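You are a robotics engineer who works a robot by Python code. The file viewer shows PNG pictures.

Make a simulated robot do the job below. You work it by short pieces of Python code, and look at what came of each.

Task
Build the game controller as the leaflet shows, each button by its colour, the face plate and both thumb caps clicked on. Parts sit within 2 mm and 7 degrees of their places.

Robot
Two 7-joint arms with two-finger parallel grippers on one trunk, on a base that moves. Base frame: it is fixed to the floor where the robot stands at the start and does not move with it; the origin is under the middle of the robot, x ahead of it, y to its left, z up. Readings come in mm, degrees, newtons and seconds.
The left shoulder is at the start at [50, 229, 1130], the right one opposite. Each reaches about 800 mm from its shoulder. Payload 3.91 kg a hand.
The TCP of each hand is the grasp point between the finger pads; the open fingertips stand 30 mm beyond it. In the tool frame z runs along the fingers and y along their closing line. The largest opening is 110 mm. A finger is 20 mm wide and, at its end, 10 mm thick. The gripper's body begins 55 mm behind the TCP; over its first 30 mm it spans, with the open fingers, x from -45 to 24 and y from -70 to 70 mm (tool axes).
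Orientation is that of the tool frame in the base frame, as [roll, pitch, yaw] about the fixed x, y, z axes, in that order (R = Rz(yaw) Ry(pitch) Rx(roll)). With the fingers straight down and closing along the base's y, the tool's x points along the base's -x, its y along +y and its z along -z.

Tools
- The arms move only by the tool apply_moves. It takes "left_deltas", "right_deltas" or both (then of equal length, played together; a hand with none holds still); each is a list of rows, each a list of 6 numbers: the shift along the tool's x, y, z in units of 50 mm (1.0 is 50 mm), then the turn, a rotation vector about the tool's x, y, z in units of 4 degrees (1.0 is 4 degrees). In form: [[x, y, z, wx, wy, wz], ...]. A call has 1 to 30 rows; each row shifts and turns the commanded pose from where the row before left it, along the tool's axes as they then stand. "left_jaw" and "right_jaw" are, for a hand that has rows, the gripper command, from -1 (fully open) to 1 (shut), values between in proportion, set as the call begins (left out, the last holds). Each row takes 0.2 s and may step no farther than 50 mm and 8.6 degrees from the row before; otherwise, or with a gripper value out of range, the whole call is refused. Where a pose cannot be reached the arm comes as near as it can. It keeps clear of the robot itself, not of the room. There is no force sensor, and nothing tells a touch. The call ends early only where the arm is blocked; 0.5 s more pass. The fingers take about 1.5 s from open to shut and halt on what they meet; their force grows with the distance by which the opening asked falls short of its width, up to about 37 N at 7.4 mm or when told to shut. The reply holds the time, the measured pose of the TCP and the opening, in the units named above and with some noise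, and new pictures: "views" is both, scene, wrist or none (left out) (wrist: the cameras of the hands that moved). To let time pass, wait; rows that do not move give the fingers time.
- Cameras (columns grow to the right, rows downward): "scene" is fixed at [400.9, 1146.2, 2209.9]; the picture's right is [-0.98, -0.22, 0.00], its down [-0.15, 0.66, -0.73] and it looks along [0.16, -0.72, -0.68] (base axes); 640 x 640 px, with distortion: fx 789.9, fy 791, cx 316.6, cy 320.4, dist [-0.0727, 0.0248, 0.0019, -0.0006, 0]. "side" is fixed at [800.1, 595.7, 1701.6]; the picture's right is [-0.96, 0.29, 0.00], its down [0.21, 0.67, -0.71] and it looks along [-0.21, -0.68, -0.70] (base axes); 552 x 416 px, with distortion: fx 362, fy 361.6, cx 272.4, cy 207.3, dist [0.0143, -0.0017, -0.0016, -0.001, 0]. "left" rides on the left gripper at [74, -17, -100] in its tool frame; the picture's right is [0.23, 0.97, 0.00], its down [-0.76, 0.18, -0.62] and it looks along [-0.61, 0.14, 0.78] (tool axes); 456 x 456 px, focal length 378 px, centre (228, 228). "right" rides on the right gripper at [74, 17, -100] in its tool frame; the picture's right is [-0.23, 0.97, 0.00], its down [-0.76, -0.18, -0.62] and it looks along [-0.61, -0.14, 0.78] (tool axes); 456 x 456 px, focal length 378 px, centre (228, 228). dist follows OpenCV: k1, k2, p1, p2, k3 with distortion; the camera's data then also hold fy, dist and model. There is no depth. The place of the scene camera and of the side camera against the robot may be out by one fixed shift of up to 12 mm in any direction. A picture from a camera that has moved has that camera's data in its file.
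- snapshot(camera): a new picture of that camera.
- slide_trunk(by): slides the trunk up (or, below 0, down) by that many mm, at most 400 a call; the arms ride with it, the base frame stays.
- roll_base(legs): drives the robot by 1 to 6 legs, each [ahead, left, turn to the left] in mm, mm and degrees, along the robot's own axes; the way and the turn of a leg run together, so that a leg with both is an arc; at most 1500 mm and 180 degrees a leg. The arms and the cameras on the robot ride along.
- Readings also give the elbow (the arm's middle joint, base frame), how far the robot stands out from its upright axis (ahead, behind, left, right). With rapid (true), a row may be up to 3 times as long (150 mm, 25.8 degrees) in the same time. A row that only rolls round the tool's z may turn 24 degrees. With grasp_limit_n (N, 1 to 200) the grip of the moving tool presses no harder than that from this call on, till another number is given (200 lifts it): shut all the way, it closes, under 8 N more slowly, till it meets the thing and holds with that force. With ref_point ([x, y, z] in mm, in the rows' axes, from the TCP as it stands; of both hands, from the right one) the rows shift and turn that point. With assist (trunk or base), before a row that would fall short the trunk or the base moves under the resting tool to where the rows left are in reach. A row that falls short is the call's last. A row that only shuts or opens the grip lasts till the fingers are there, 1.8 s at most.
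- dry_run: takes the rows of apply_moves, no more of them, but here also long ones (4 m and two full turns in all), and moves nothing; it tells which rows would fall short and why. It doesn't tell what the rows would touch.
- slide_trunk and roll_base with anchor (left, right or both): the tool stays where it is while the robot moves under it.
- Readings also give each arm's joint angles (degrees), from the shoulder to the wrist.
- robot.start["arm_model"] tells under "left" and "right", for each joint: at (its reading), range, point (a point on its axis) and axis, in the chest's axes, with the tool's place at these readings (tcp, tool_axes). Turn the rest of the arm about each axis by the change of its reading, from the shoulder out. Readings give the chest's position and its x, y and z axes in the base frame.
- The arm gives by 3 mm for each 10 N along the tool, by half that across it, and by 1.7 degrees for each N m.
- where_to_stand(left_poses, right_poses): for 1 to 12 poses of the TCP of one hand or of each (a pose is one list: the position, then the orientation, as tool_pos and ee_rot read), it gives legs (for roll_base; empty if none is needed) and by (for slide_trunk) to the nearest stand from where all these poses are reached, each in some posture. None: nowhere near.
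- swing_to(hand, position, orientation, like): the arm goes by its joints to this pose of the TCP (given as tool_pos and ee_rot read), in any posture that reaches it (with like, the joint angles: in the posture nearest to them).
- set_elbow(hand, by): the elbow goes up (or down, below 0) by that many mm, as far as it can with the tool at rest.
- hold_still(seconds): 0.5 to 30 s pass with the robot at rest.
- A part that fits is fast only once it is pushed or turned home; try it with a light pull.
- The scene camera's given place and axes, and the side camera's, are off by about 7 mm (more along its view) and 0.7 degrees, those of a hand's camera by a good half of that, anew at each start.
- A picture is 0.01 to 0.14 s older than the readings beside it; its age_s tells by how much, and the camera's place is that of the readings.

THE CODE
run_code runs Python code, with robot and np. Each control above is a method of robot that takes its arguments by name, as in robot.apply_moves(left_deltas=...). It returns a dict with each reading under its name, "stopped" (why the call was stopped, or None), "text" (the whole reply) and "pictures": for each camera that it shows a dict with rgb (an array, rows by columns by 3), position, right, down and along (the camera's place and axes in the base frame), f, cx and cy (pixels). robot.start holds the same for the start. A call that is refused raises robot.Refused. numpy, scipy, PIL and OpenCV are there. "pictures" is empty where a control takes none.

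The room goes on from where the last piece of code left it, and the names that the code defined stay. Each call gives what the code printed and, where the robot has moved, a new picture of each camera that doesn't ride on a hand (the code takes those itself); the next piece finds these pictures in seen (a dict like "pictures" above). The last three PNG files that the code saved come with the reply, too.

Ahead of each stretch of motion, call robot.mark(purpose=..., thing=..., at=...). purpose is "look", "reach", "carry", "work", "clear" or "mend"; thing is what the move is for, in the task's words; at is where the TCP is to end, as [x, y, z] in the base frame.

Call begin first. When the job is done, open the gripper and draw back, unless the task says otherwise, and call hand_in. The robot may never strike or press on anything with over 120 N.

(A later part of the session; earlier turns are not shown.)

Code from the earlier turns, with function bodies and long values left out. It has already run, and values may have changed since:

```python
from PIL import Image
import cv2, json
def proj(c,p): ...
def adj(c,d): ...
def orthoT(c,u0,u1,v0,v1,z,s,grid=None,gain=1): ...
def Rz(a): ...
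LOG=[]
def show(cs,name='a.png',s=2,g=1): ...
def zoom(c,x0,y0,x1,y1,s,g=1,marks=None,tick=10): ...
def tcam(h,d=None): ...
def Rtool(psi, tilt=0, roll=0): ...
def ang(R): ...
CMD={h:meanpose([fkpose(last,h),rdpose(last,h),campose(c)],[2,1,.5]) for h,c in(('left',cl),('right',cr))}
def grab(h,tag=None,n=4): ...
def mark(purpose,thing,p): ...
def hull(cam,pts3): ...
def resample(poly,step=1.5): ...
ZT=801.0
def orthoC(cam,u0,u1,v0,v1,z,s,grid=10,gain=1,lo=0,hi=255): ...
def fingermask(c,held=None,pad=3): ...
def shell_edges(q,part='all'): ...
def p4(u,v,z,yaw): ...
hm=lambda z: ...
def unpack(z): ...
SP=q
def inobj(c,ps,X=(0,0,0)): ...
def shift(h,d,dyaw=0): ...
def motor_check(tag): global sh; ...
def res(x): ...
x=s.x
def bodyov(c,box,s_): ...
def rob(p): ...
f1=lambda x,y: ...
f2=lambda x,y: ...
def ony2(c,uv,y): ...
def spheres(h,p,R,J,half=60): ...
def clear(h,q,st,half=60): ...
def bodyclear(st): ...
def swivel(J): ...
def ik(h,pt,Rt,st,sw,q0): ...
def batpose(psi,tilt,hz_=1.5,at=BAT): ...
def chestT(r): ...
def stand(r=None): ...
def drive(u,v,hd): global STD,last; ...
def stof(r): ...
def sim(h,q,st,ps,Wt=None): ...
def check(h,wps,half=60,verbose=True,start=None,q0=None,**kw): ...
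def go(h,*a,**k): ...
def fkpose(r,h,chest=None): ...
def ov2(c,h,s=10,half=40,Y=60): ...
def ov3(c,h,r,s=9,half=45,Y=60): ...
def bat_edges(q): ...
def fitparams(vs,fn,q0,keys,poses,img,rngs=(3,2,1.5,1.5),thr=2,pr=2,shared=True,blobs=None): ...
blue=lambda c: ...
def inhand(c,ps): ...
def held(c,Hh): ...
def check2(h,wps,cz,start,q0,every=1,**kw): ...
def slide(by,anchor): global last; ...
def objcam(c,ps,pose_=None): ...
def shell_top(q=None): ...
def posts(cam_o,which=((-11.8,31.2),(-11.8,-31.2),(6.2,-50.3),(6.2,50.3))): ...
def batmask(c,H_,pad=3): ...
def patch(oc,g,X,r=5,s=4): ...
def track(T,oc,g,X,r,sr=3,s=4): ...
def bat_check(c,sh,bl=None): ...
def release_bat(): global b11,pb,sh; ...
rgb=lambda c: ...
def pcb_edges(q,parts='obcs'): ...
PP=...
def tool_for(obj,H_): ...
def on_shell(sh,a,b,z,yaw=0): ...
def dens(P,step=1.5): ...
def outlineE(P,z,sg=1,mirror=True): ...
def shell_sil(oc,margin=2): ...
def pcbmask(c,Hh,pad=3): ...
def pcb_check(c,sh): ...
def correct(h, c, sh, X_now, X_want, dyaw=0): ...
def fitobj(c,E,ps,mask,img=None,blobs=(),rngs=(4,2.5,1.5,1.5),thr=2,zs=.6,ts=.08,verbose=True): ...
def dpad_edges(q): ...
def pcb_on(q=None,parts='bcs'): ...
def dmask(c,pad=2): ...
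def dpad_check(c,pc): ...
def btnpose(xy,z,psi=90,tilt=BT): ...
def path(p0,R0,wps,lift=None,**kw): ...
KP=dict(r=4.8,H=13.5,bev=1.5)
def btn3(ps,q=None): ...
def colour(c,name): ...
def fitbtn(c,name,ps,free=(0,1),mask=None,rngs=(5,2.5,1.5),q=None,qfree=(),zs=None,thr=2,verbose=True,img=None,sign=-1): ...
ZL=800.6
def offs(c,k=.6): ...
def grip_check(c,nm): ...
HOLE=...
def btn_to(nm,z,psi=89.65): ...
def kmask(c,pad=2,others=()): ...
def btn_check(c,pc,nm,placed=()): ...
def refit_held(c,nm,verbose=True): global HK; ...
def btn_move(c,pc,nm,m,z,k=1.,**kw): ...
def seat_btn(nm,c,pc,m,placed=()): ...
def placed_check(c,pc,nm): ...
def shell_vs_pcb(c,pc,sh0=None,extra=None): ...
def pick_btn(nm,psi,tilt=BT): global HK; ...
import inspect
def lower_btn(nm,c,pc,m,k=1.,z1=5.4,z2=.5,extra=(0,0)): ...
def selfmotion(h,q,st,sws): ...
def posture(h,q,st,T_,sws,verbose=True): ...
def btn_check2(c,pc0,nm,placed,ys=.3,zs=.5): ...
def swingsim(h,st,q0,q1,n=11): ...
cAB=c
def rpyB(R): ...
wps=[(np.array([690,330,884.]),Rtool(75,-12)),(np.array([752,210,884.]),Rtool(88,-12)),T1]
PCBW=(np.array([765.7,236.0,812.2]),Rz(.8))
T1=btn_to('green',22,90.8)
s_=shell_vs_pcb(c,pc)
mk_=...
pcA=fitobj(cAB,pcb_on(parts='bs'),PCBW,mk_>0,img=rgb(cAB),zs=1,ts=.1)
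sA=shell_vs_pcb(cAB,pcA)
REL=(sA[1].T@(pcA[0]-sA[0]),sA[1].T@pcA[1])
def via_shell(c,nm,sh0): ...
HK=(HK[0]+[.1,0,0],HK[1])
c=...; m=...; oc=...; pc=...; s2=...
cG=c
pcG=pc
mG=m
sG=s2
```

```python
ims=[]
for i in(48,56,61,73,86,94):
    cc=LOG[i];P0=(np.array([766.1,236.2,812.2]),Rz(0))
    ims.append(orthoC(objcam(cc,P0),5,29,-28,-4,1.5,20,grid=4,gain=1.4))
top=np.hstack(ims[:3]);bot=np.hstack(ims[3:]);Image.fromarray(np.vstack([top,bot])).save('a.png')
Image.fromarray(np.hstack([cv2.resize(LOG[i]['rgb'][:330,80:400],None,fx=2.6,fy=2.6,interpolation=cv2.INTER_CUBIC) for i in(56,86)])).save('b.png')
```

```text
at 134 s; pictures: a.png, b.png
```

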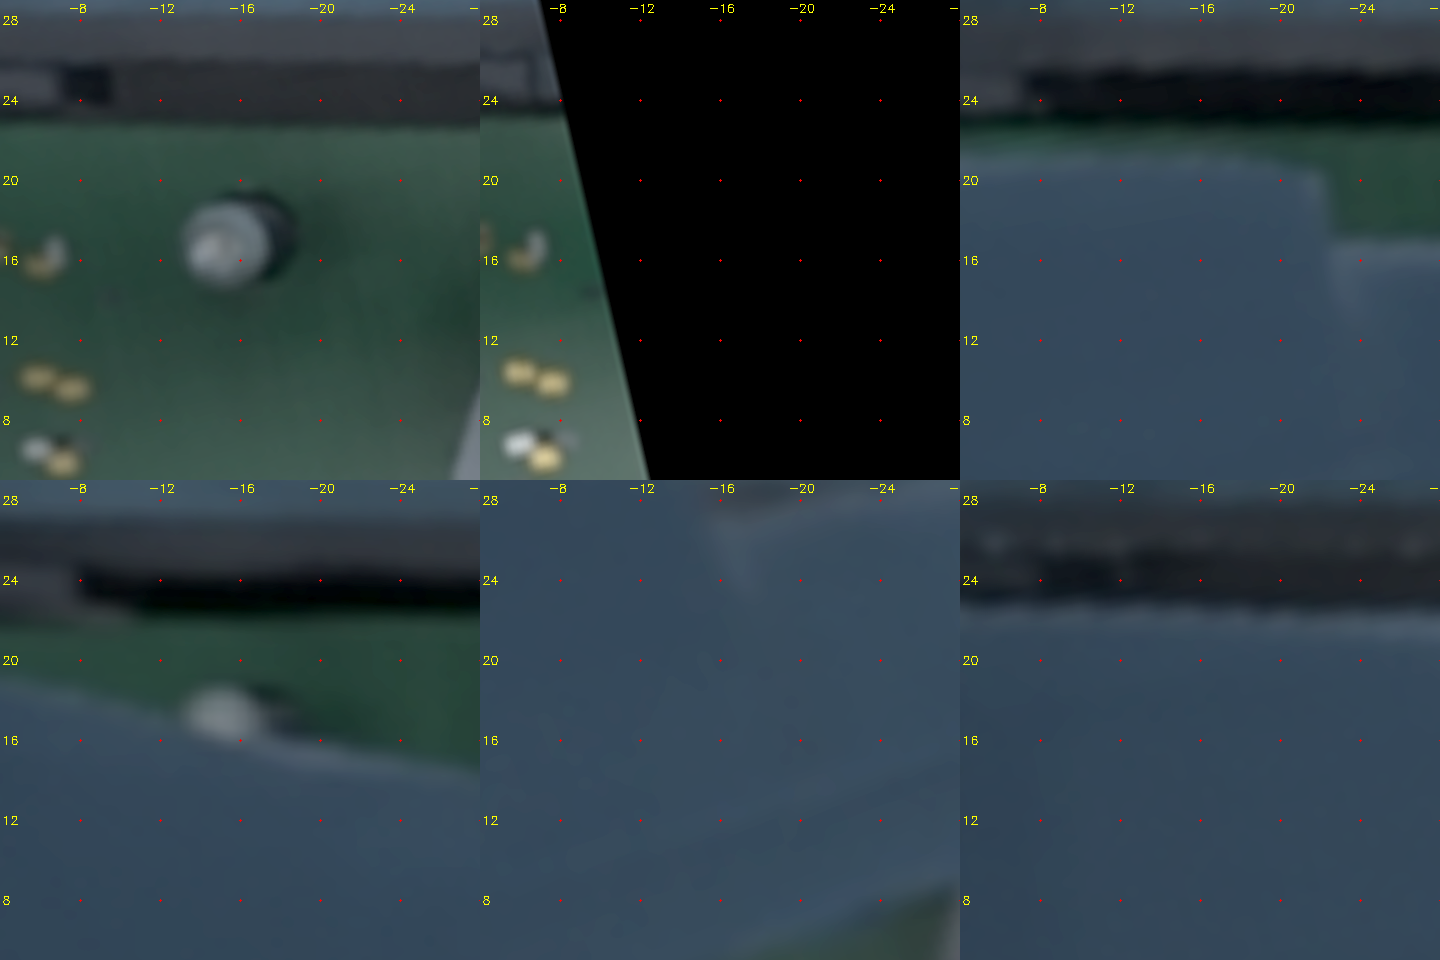

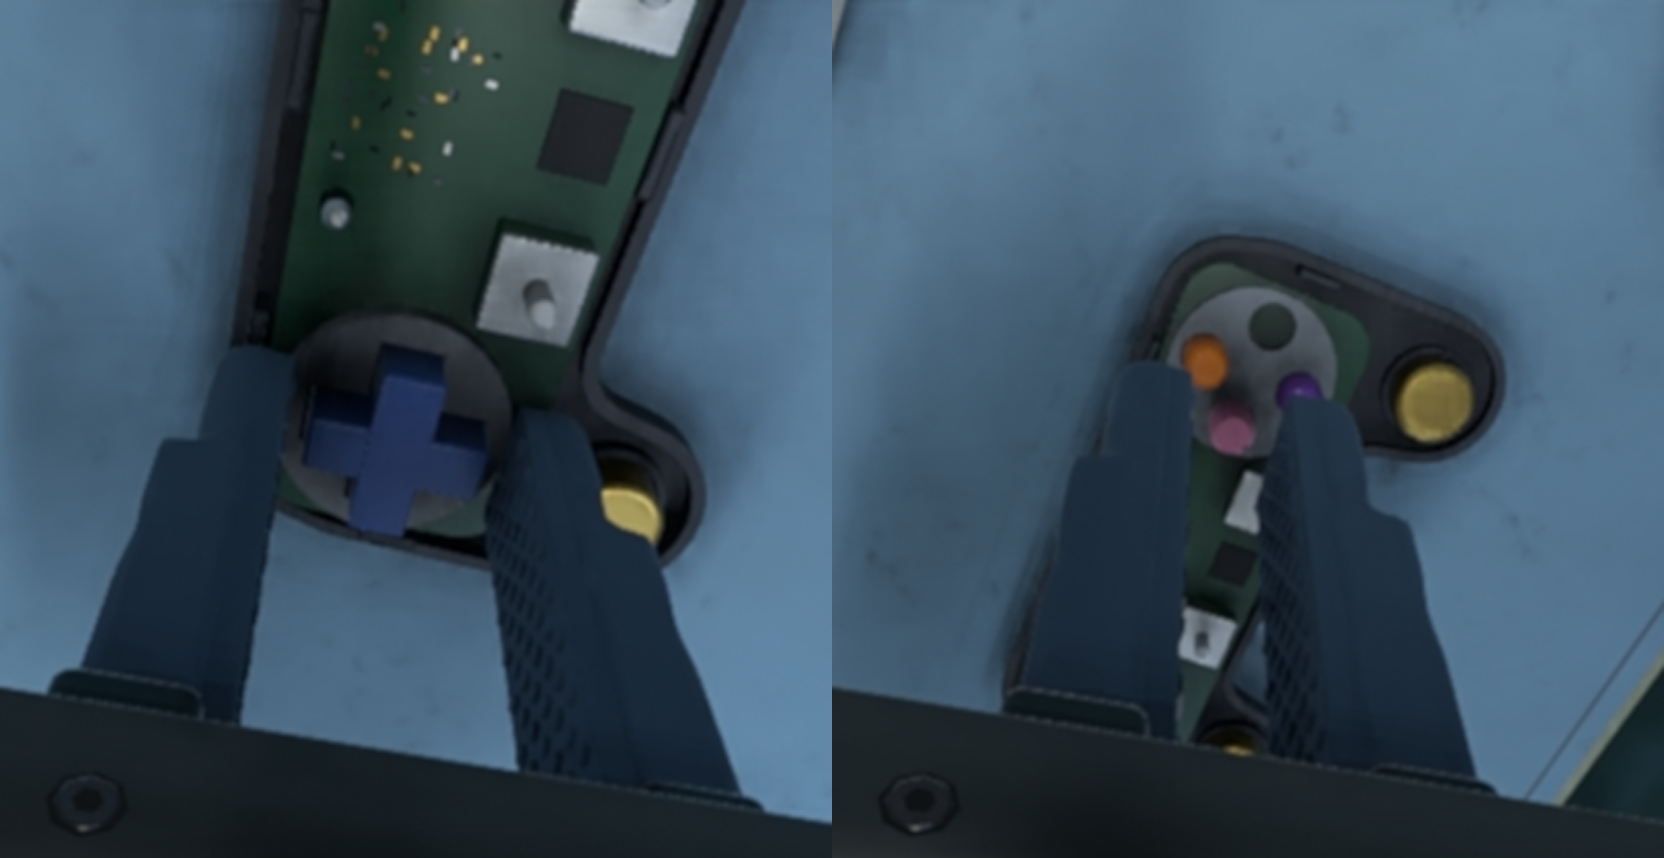

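```python
c,pc,m=cG,pcG,mG
lower_btn('green',c,pc,m,.85,z1=5.0,z2=.7)
c=grab('left','in greenhole',8);s2,pc,m=via_shell(c,'green',sG)
oc=objcam(c,pc);mk=np.vstack([proj(oc,np.array([[HOLE[k][0]+5.25*np.cos(t),HOLE[k][1]+5.25*np.sin(t),4.03] for t in np.linspace(0,6.28,40)])) for k in('green',)])
Image.fromarray(np.hstack([zoom(c,190,140,274,224,10,1.4),zoom(c,190,140,274,224,10,1.4,mk)])).save('a.png')
```

```text
t 134.9 stopped None w 8.8 q [31.3, 19.4, -57.6, 104.0, -138.5, 92.2, -19.9] chest [ 397.7  202.1 1232.5]
  cmd [768.2 176.8 850.3] [ 90.8 -12.    0. ] | fk-cmd [ 1.7 -0.4  1.6] [-0.18  0.05 -0.06] | rd-cmd [ 1.3 -0.2  0.7] [-0.1  0.1 -0.1]
  clear leaf 94.0 wall 386.0 tab 91.0 sw -48
  fit n 77 mad 0.12 out 0 pose [761.34 236.5  800.71] [-0.54 -0.01  0.02] sig [0.11 0.05 0.25 0.1  0.1  0.11]
pcb in shell [ 3.93  0.04 10.79] yaw 1.44 cluster [  7.   -46.24  10.78]
via shell [ 1.46 -0.75  2.17]
at 135 s; pictures: scene, side, a.png
```

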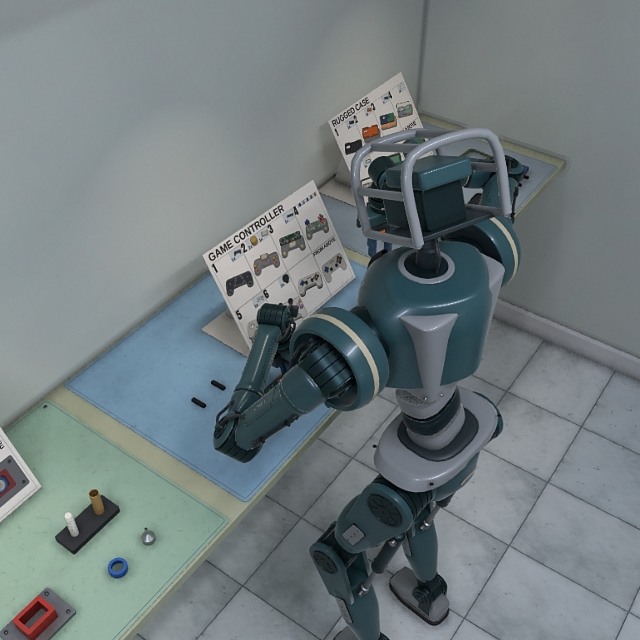

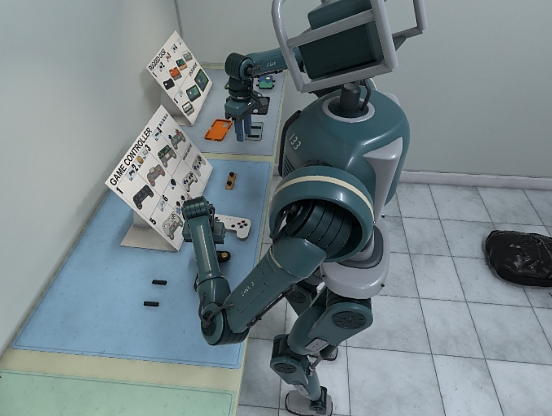

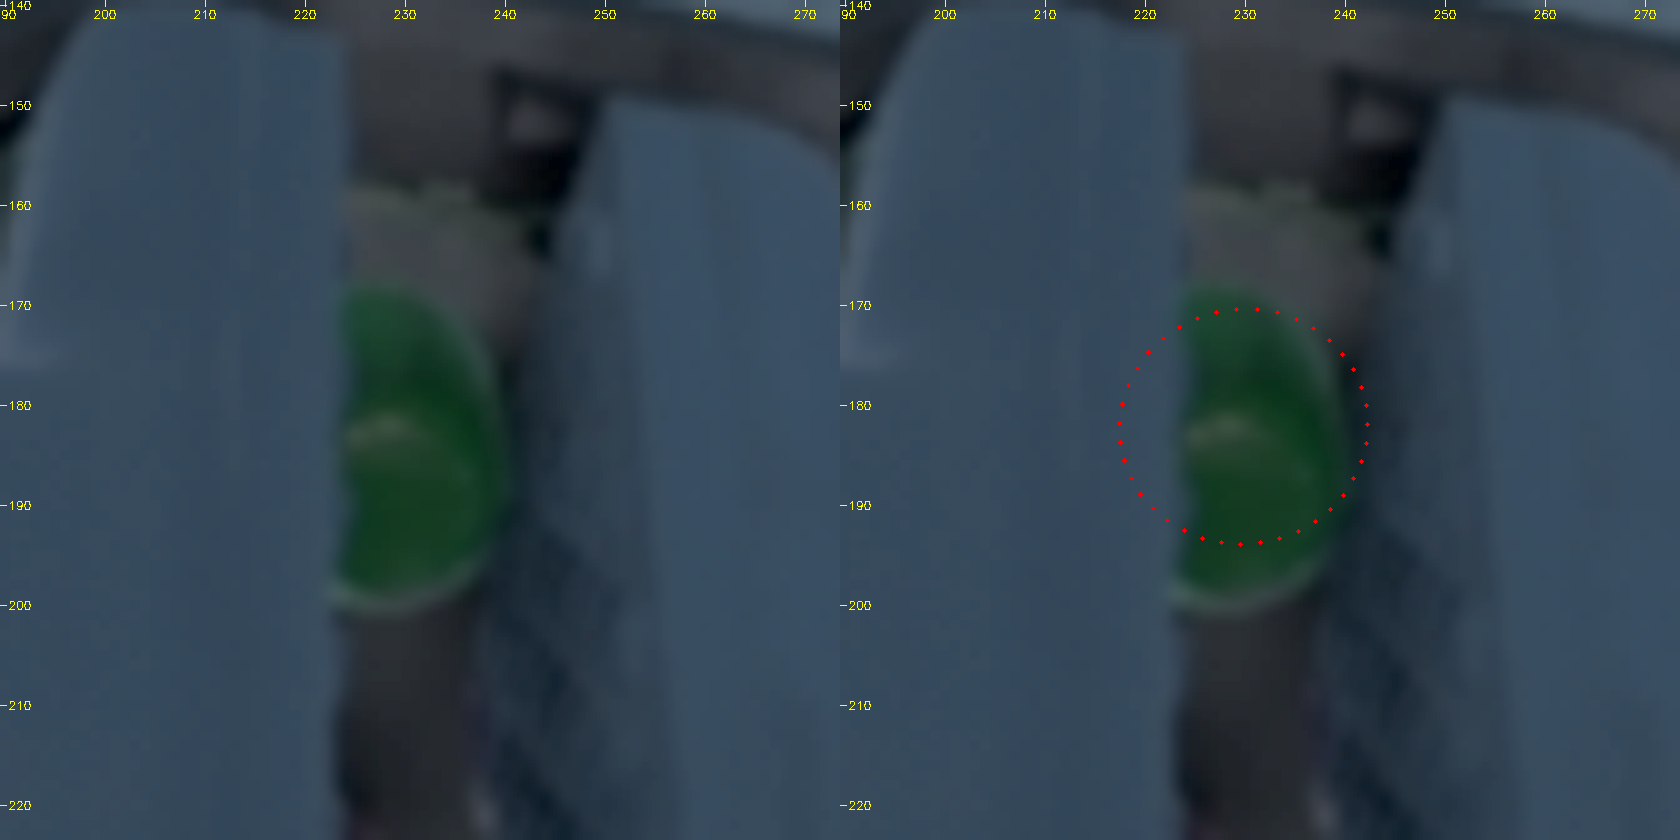

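```python
cI=grab('left','in greenhole',16)
def ov(c,pc):
    oc=objcam(c,pc);t=np.linspace(0,6.28,90)
    return np.vstack([proj(oc,np.c_[PP['ag']+PP['rg']*np.cos(t),-PP['bg']+PP['rg']*np.sin(t),0*t+4.03]),proj(oc,np.c_[HOLE['green'][0]+5.25*np.cos(t[::3]),HOLE['green'][1]+5.25*np.sin(t[::3]),0*t[::3]+4.03]),proj(oc,pcb_on(parts='s')[:,:3])])
s2,pc,m=via_shell(cI,'green',s2)
Image.fromarray(np.vstack([np.hstack([zoom(cc,150,130,350,290,4,1.7,ov(cc,pp)) for cc,pp in((cG,pcG),(cI,pc))]),np.hstack([zoom(cc,210,145,260,185,16,1.8) for cc in(cG,cI)])])).save('a.png')
```

```text
fit n 77 mad 0.12 out 0 pose [761.33 236.51 800.67] [-0.55 -0.01  0.02] sig [0.11 0.05 0.25 0.1  0.1  0.11]
pcb in shell [ 3.8  -0.29 10.68] yaw 1.59 cluster [  6.99 -46.55  10.66]
via shell [ 1.49 -0.76  2.22]
at 135 s; pictures: a.png
```

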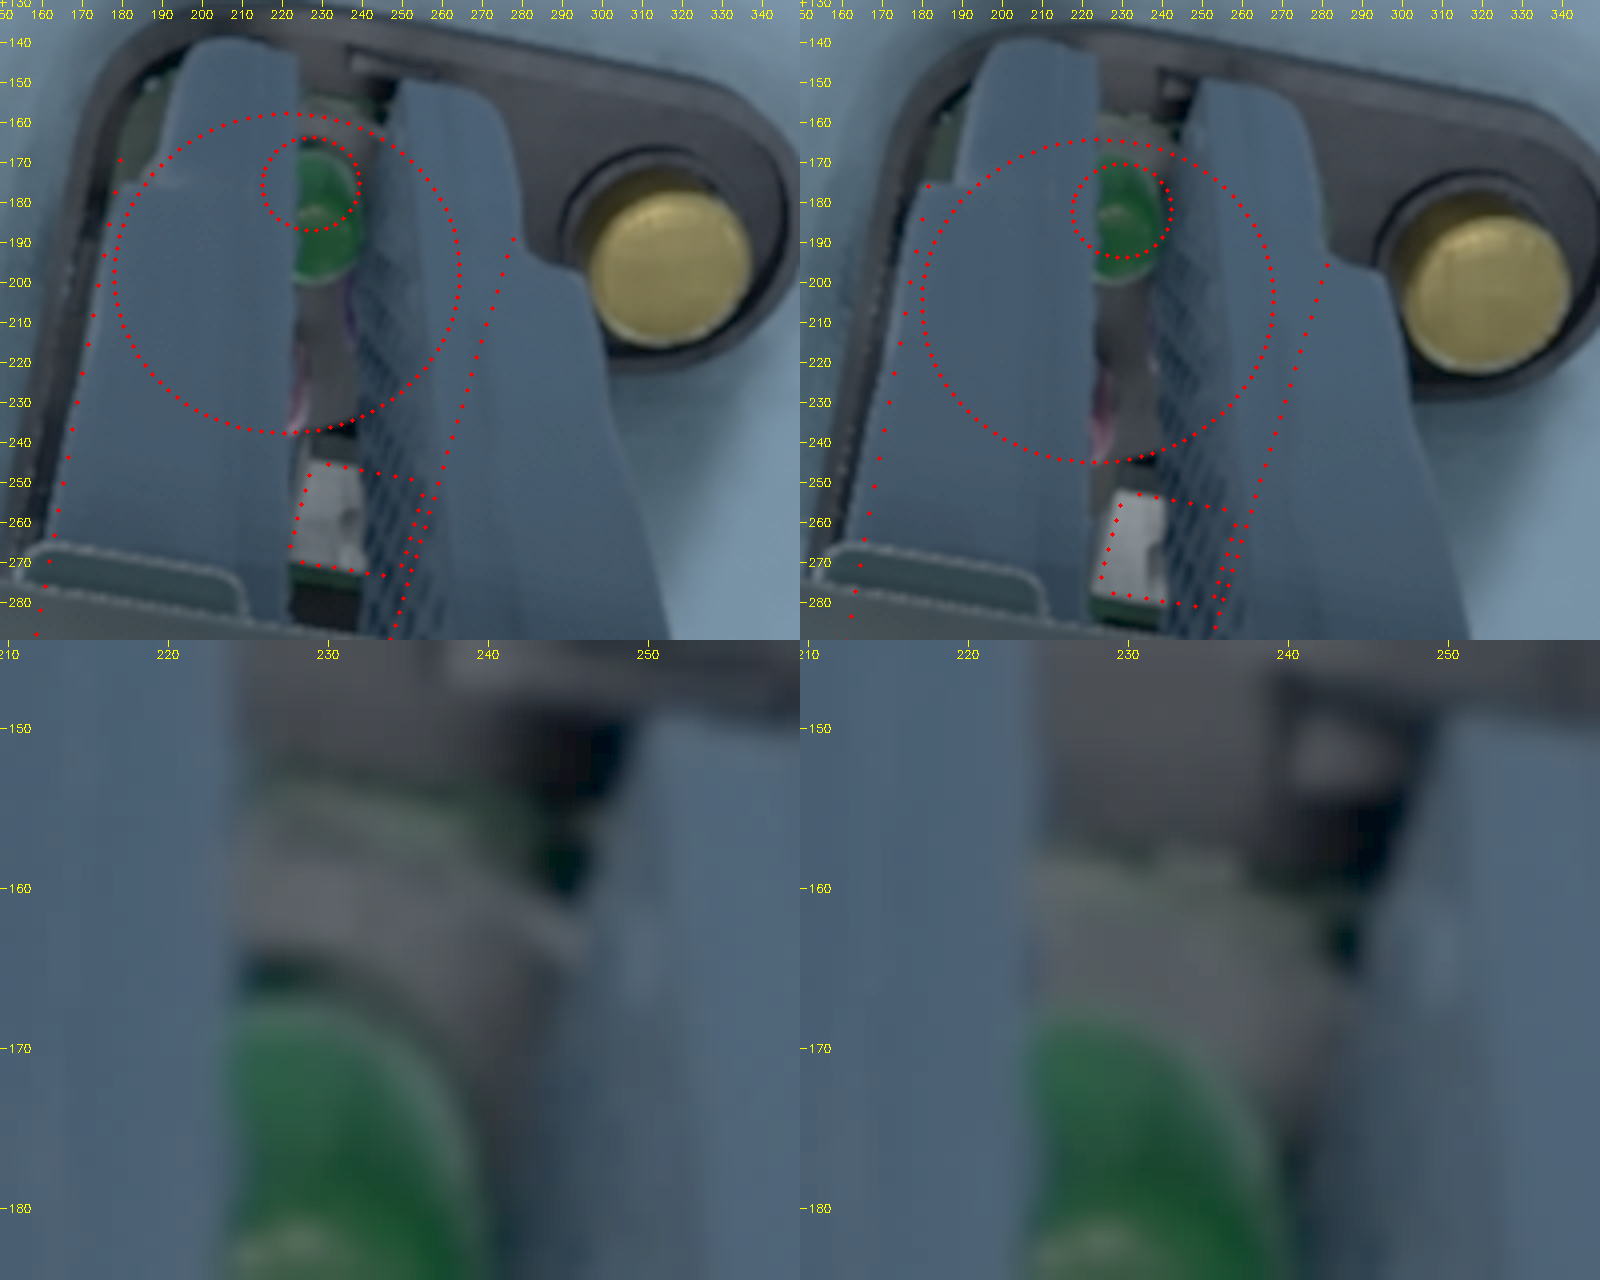

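```python
mark('work','green button',CMD['left'][0]+[-3,.8,-1])
go('left',[shift('left',[-2.1,.7,0])],step=1.1,ease=False,post=1)
c=grab('left','in greenhole2',12);s2,pc,m=via_shell(c,'green',s2)
Image.fromarray(np.vstack([np.hstack([zoom(cc,150,130,350,290,4,1.7,ov(cc,pp)) for cc,pp in((c,pc),(c,pc))]),np.hstack([zoom(cc,210,145,260,185,16,1.8) for cc in(cI,c)])])).save('a.png')
```

```text
t 135.8 stopped None w 8.8 q [30.8, 19.8, -57.8, 104.7, -138.8, 92.1, -19.5] chest [ 397.8  202.2 1232.5]
  cmd [766.1 177.5 850.3] [ 90.8 -12.    0. ] | fk-cmd [0.1 0.6 0.1] [-0.09  0.09 -0.07] | rd-cmd [ 1.1  0.4 -0.6] [-0.1  0.1 -0.1]
  clear leaf 96.0 wall 390.0 tab 90.0 sw -48
  fit n 108 mad 0.12 out 0 pose [761.54 236.94 801.19] [-0.59  0.    0.  ] sig [0.06 0.04 0.16 0.1  0.1  0.09]
pcb in shell [ 3.56 -0.72 10.12] yaw 1.62 cluster [  6.77 -46.98  10.08]
via shell [-1.59  0.46  0.46]
at 136 s; pictures: scene, side, a.png
```

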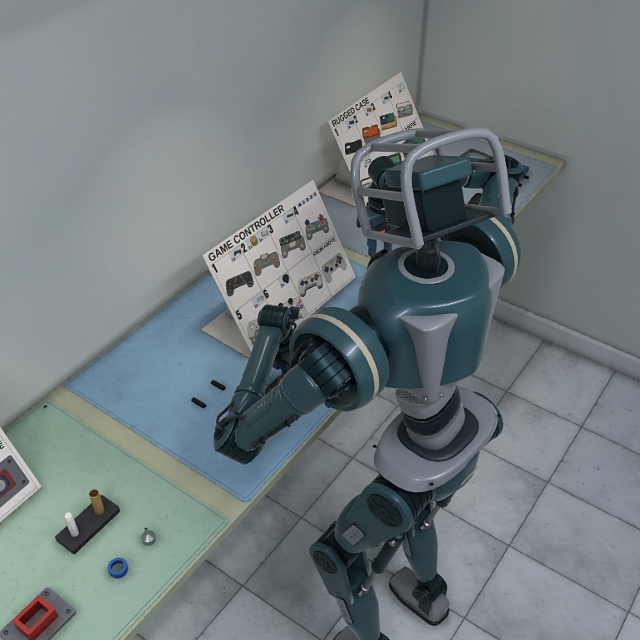

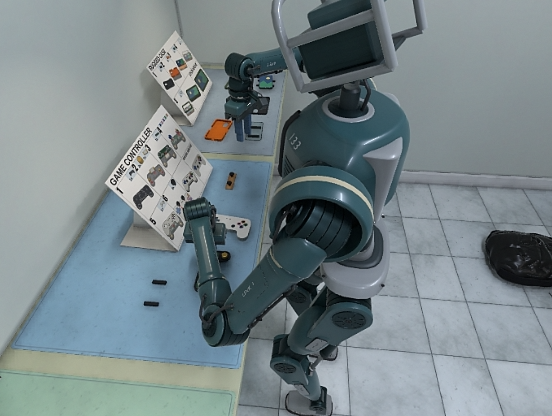

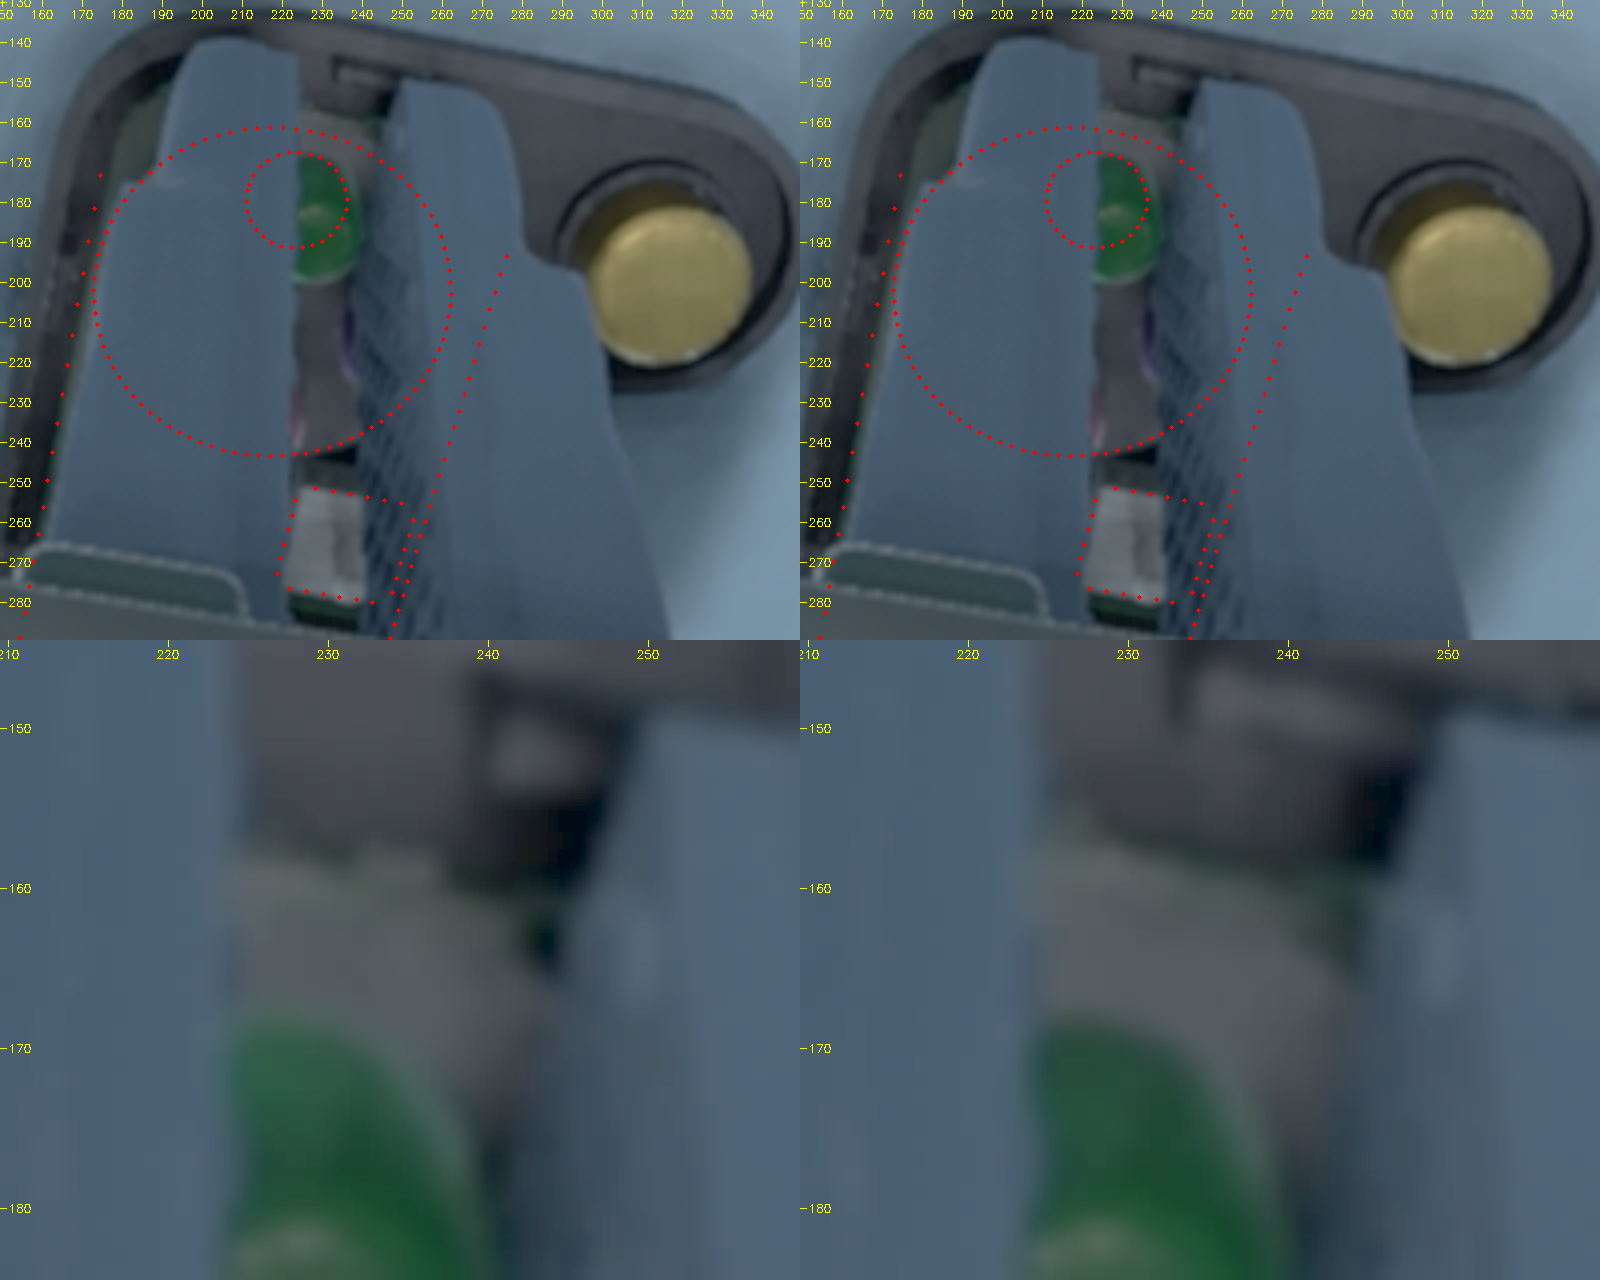

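```python
def back_edge(c,sh,b0=-55,b1=-5):
    oc=objcam(c,sh);im=orthoC(oc,20,34,-62,0,11.25,24,grid=2,gain=1.8);return im
Image.fromarray(np.vstack([back_edge(c,s2),back_edge(cI,(np.array([761.33,236.51,800.67]),Rz(-.55))),back_edge(LOG[48],shell_vs_pcb(LOG[48],(np.array([766.4,236.3,812.3]),Rz(-.5))))])).save('a.png')
```

```text
fit n 92 mad 0.13 out 2 pose [761.93 236.63 801.  ] [-0.58  0.06 -0.04] sig [0.03 0.08 0.09 0.07 0.09 0.08]
pcb in shell [ 4.46 -0.3  11.3 ] yaw 0.08 cluster [  6.43 -46.63  11.27]
at 136 s; pictures: a.png
```

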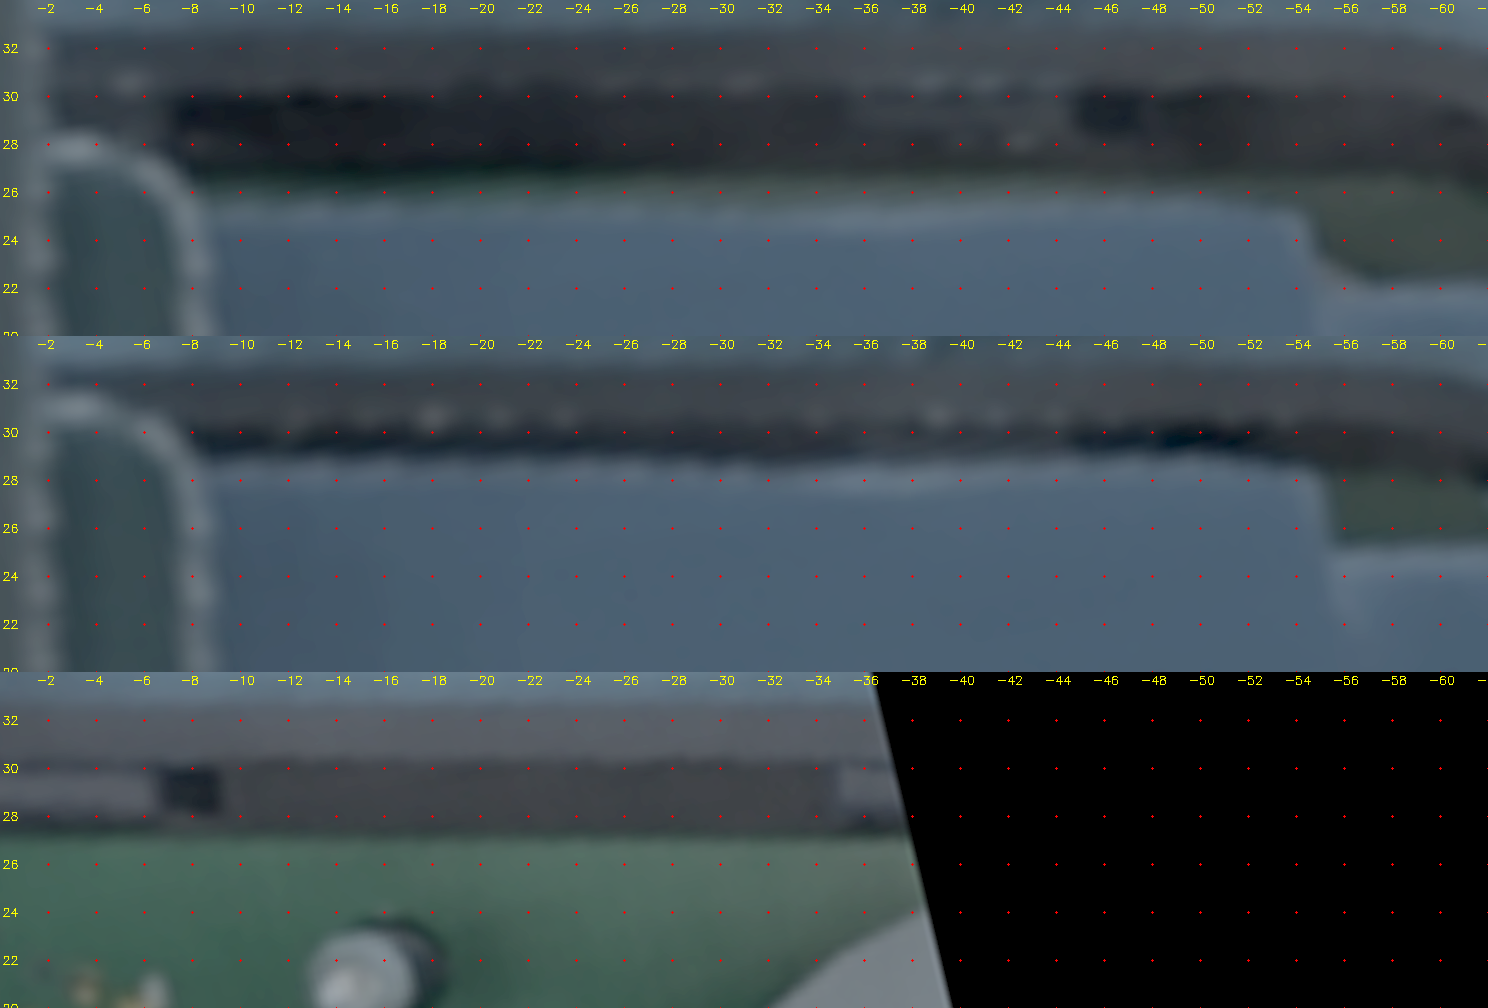

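```python
SHW=s2
PL0=(np.array([736.0,50.8,ZL]),Rz(-97.98))
mark('clear','green button',CMD['left'][0]+[0,0,25])
go('left',[],w=15,post=1)
Pp=(np.array([760,166,905.]),Rtool(80,-9))
mark('reach','face plate',[735.4,46.3,ZL+33.5])
go('left',[Pp],lift=[8,20],w=78,step=25,post=1)
cV=grab('left','over controller',16)
show(cV['rgb'],2.4,'a.png') if False else Image.fromarray(zoom(cV,70,60,400,330,5,1.25,tick=20)).save('a.png')
```

```text
t 136.4 stopped None w 14.8 q [30.8, 19.8, -57.8, 104.7, -138.8, 92.1, -19.5] chest [ 397.9  202.1 1232.5]
  cmd [766.1 177.5 850.3] [ 90.8 -12.    0. ] | fk-cmd [0.1 0.6 0.1] [-0.08  0.09 -0.07] | rd-cmd [ 1.1  0.4 -0.6] [ 0.   0.2 -0.1]
  clear leaf 96.0 wall 390.0 tab 90.0 sw -48
t 137.8 stopped None w 78.2 q [39.6, 17.6, -60.6, 107.9, -131.2, 100.9, -22.2] chest [ 396.7  202.1 1230.8]
  cmd [760. 166. 905.] [80. -9.  0.] | fk-cmd [-1.1 -0.1 -1.5] [-0.1  -0.07 -0.02] | rd-cmd [-1.7  0.3 -1.6] [-0.1  0.  -0. ]
  clear leaf 124.0 wall 394.0 tab 145.0 sw -44
at 138 s; pictures: scene, side, a.png
```

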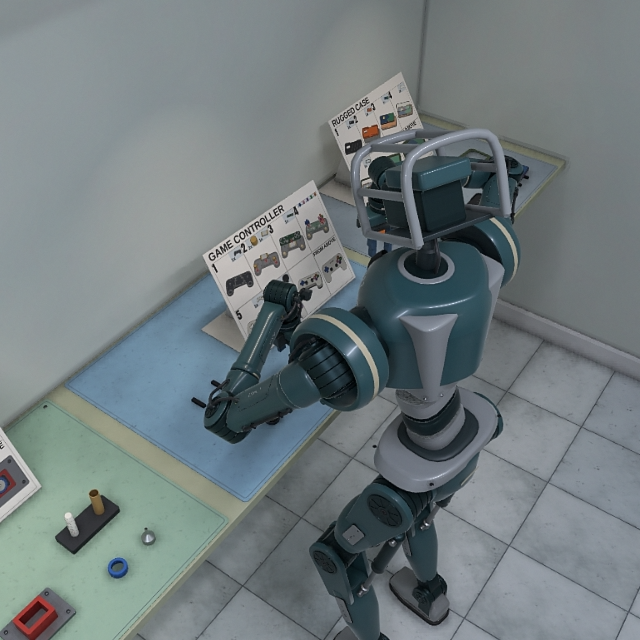

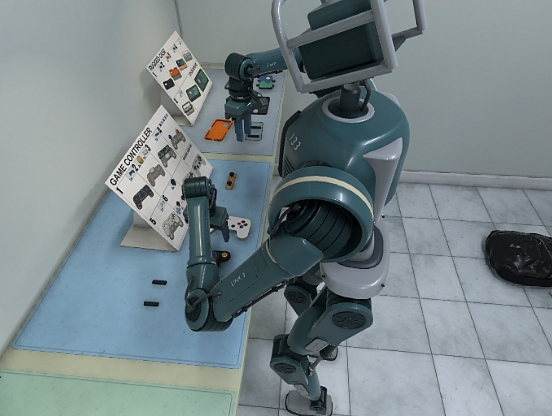

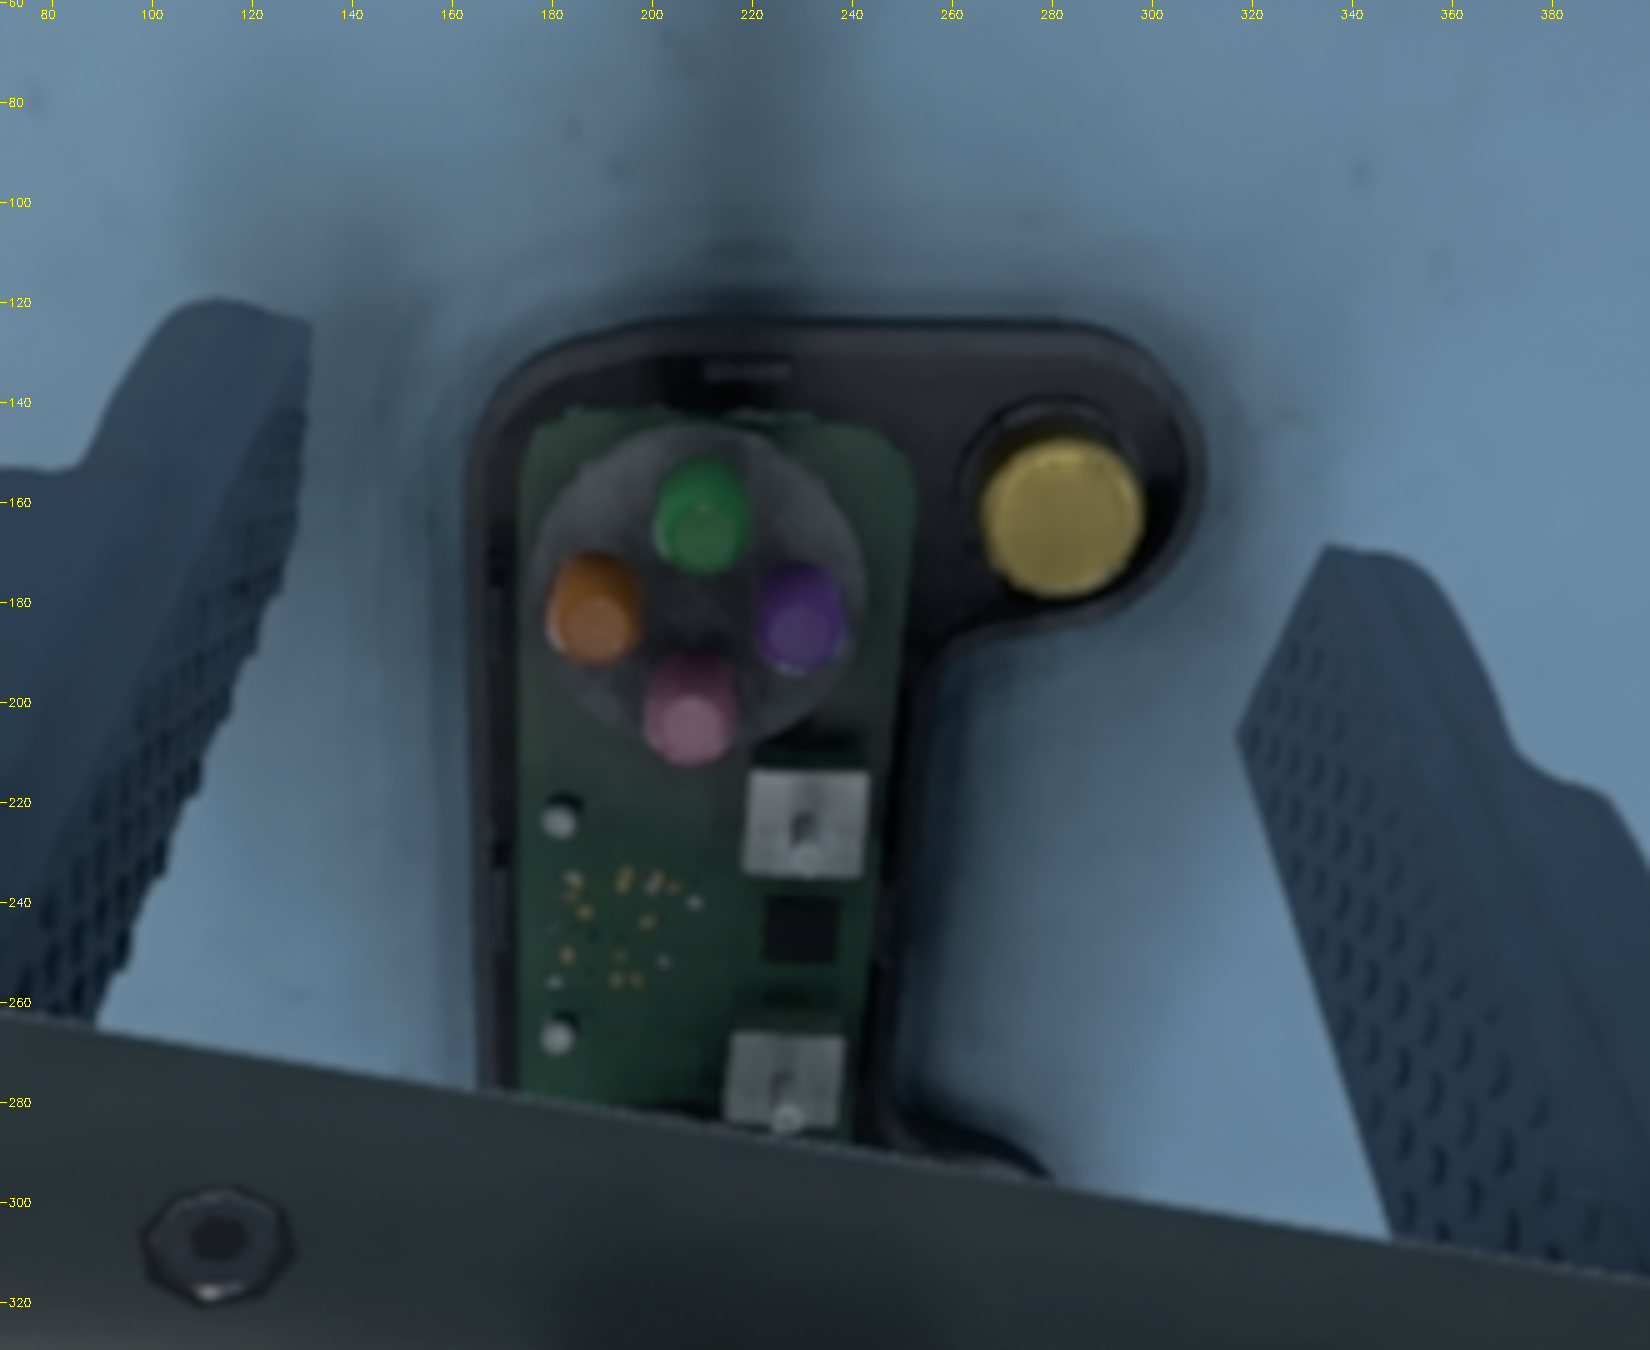

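```python
mk_=fingermask(cV,None,2).astype(np.uint8);P0=(np.array([765.7,236.3,812.2]),Rz(-.4));oc=objcam(cV,P0)
for o in HOLE:
    k=np.zeros_like(mk_);cv2.fillConvexPoly(k,hull(oc,btn3(p4(*HOLE[o],0,0))).round().astype(np.int32),1);mk_|=cv2.dilate(k,np.ones((7,7),np.uint8))
pcV=fitobj(cV,np.vstack([pcb_on(parts='bs')]),P0,mk_>0,img=rgb(cV),zs=1,ts=.1);sV=shell_vs_pcb(cV,pcV)
for o in HOLE:
    b_,_=fitbtn(cV,o,on_shell(pcV,*HOLE[o],0),rngs=(2.5,1.5),mask=fingermask(cV,None,1),q={**KP,'H':12.6},verbose=False);print(o,'in pcb',(pcV[1].T@(b_[0]-pcV[0])-np.r_[HOLE[o],0]).round(2),'in shell',(sV[1].T@(b_[0]-sV[0])).round(2))
Th=(np.array([735.4,46.3,ZL+68]),Rtool(-8))
wps=[(np.array([745,100,905.]),Rtool(30,-3)),Th]
_=check('left',wps)
go('left',wps+[(np.array([735.4,46.3,ZL+33]),Rtool(-8))],dry=True)
Image.fromarray(np.hstack([orthoT(adj(seen['side'],x[6:12]),650,900,-30,330,815,2.5,grid=20)])).save('a.png')
```

```text
fit n 101 mad 0.17 out 2 pose [765.24 236.51 812.62] [-0.76 -0.01 -0.01] sig [0.06 0.16 0.29 0.1  0.1  0.1 ]
  fit n 154 mad 0.12 out 1 pose [761.35 236.96 800.61] [-0.62 -0.01  0.01] sig [0.04 0.06 0.17 0.1  0.1  0.06]
pcb in shell [ 3.9  -0.4  12.01] yaw -0.14 cluster [  5.69 -46.74  12.03]
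orange in pcb [-0.32  0.71  0.  ] in shell [ 16.9  -46.06  12.03]
purple in pcb [0.06 0.53 0.  ] in shell [ -5.79 -46.18  12.02]
pink in pcb [0.17 1.28 0.  ] in shell [  5.89 -33.92  12.02]
green in pcb [-0.25  1.    0.  ] in shell [  5.41 -57.28  12.03]
[759. 161. 905.] [76. -9. -0.] [  41.   17.  -61.  107. -130.  101.  -25.] sw -44 leaf 123.0 112 wall 392.0 tab 147.0
[757. 152. 905.] [69. -8. -0.] [  43.   15.  -63.  105. -130.  101.  -31.] sw -43 leaf 124.0 115 wall 394.0 tab 147.0
[755. 143. 905.] [62. -7. -1.] [  44.   14.  -65.  103. -129.  101.  -36.] sw -42 leaf 125.0 117 wall 396.0 tab 148.0
[753. 134. 905.] [55. -6. -1.] [  46.   12.  -67.  101. -128.  101.  -42.] sw -40 leaf 128.0 120 wall 400.0 tab 148.0
[751. 124. 905.] [48. -5. -1.] [  48.   10.  -69.  100. -127.  101.  -47.] sw -39 leaf 131.0 123 wall 404.0 tab 149.0
[748. 115. 905.] [42. -4. -0.] [  49.    8.  -71.   98. -126.  101.  -53.] sw -38 leaf 135.0 127 wall 409.0 tab 150.0
[746. 106. 905.] [35. -4. -0.] [  51.    7.  -73.   96. -126.  101.  -59.] sw -37 leaf 139.0 130 wall 414.0 tab 150.0
[744.  97. 903.] [28. -3. -0.] [  52.    5.  -74.   94. -125.  100.  -64.] sw -36 leaf 143.0 133 wall 417.0 tab 148.0
[743.  87. 896.] [21. -2. -0.] [  53.    3.  -76.   92. -125.   99.  -71.] sw -34 leaf 143.0 134 wall 421.0 tab 142.0
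[741.  77. 890.] [14. -2. -0.] [  54.    2.  -78.   89. -125.   97.  -77.] sw -33 leaf 140.0 134 wall 423.0 tab 136.0
[739.  67. 883.] [ 7. -1. -0.] [  54.   -0.  -80.   87. -125.   96.  -83.] sw -32 leaf 138.0 136 wall 425.0 tab 129.0
[737.  58. 876.] [-0. -1. -0.] [  55.   -2.  -82.   84. -125.   94.  -90.] sw -31 leaf 136.0 138 wall 428.0 tab 123.0
[736.  50. 871.] [-6. -0. -0.] [  55.   -4.  -84.   82. -125.   93.  -95.] sw -30 leaf 135.0 137 wall 430.0 tab 118.0
[735.  46. 869.] [-8. -0.  0.] [  56.   -4.  -84.   82. -125.   92.  -97.] sw -29 leaf 134.0 136 wall 431.0 tab 116.0
15 every row is in reach
at 138 s; pictures: scene, side, a.png
```

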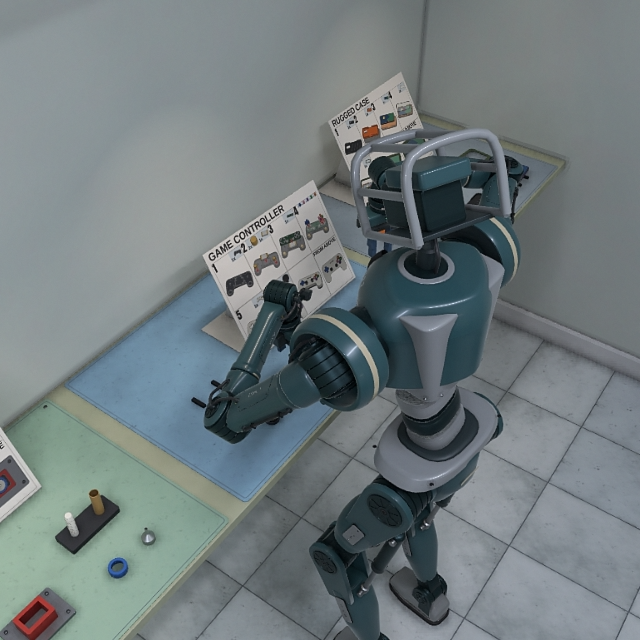

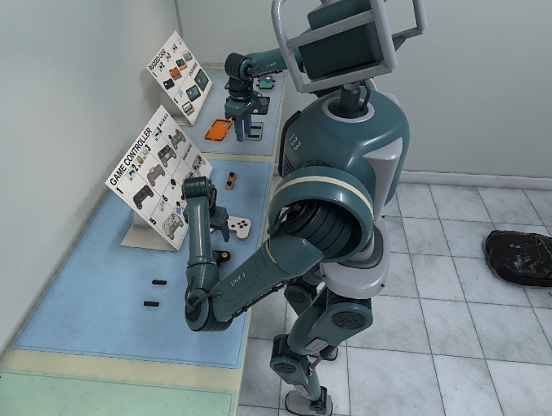

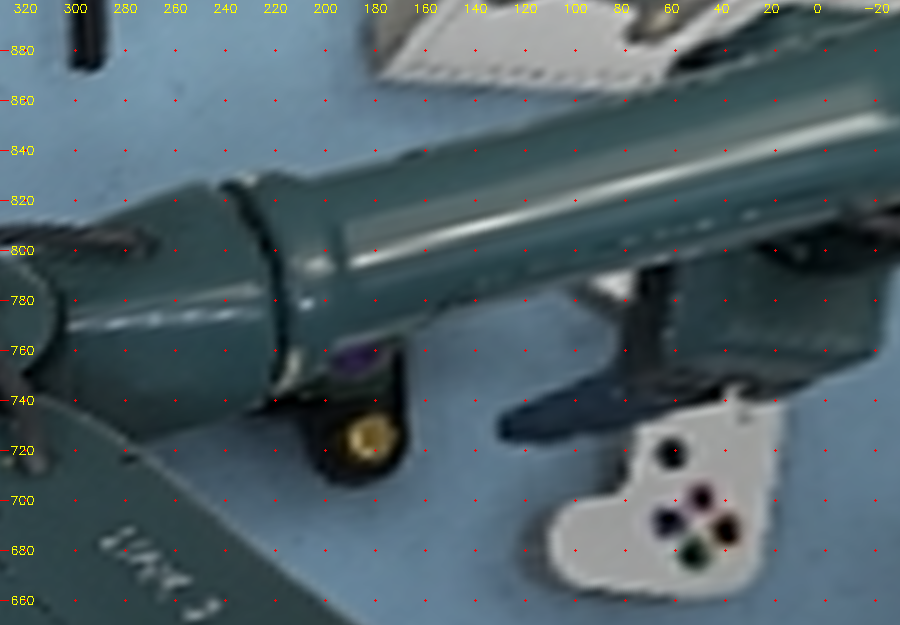

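```python
SHW=(np.r_[sV[0][:2],ZT-.1],Rz(-.6))
Th=(np.array([735.4,46.3,ZL+60]),Rtool(-8));wps[-1]=Th
go('left',wps,rstep=8.2,post=1)
cP=grab('left','hover plate',16)
Image.fromarray(zoom(cP,40,0,440,320,4,1.0,tick=20)).save('a.png')
```

```text
t 140.5 stopped None w 78.2 q [56.0, -4.7, -86.2, 80.0, -124.5, 90.4, -97.0] chest [ 397.9  202.5 1233.3]
  cmd [735.4  46.3 860.6] [-8. -0.  0.] | fk-cmd [ 0.2 -1.9  1.3] [-0.11 -0.03  0.27] | rd-cmd [-0.7 -2.  -0.5] [-0.1  0.   0.3]
  clear leaf 130.0 wall 431.0 tab 109.0 sw -28
at 141 s; pictures: scene, side, a.png
```

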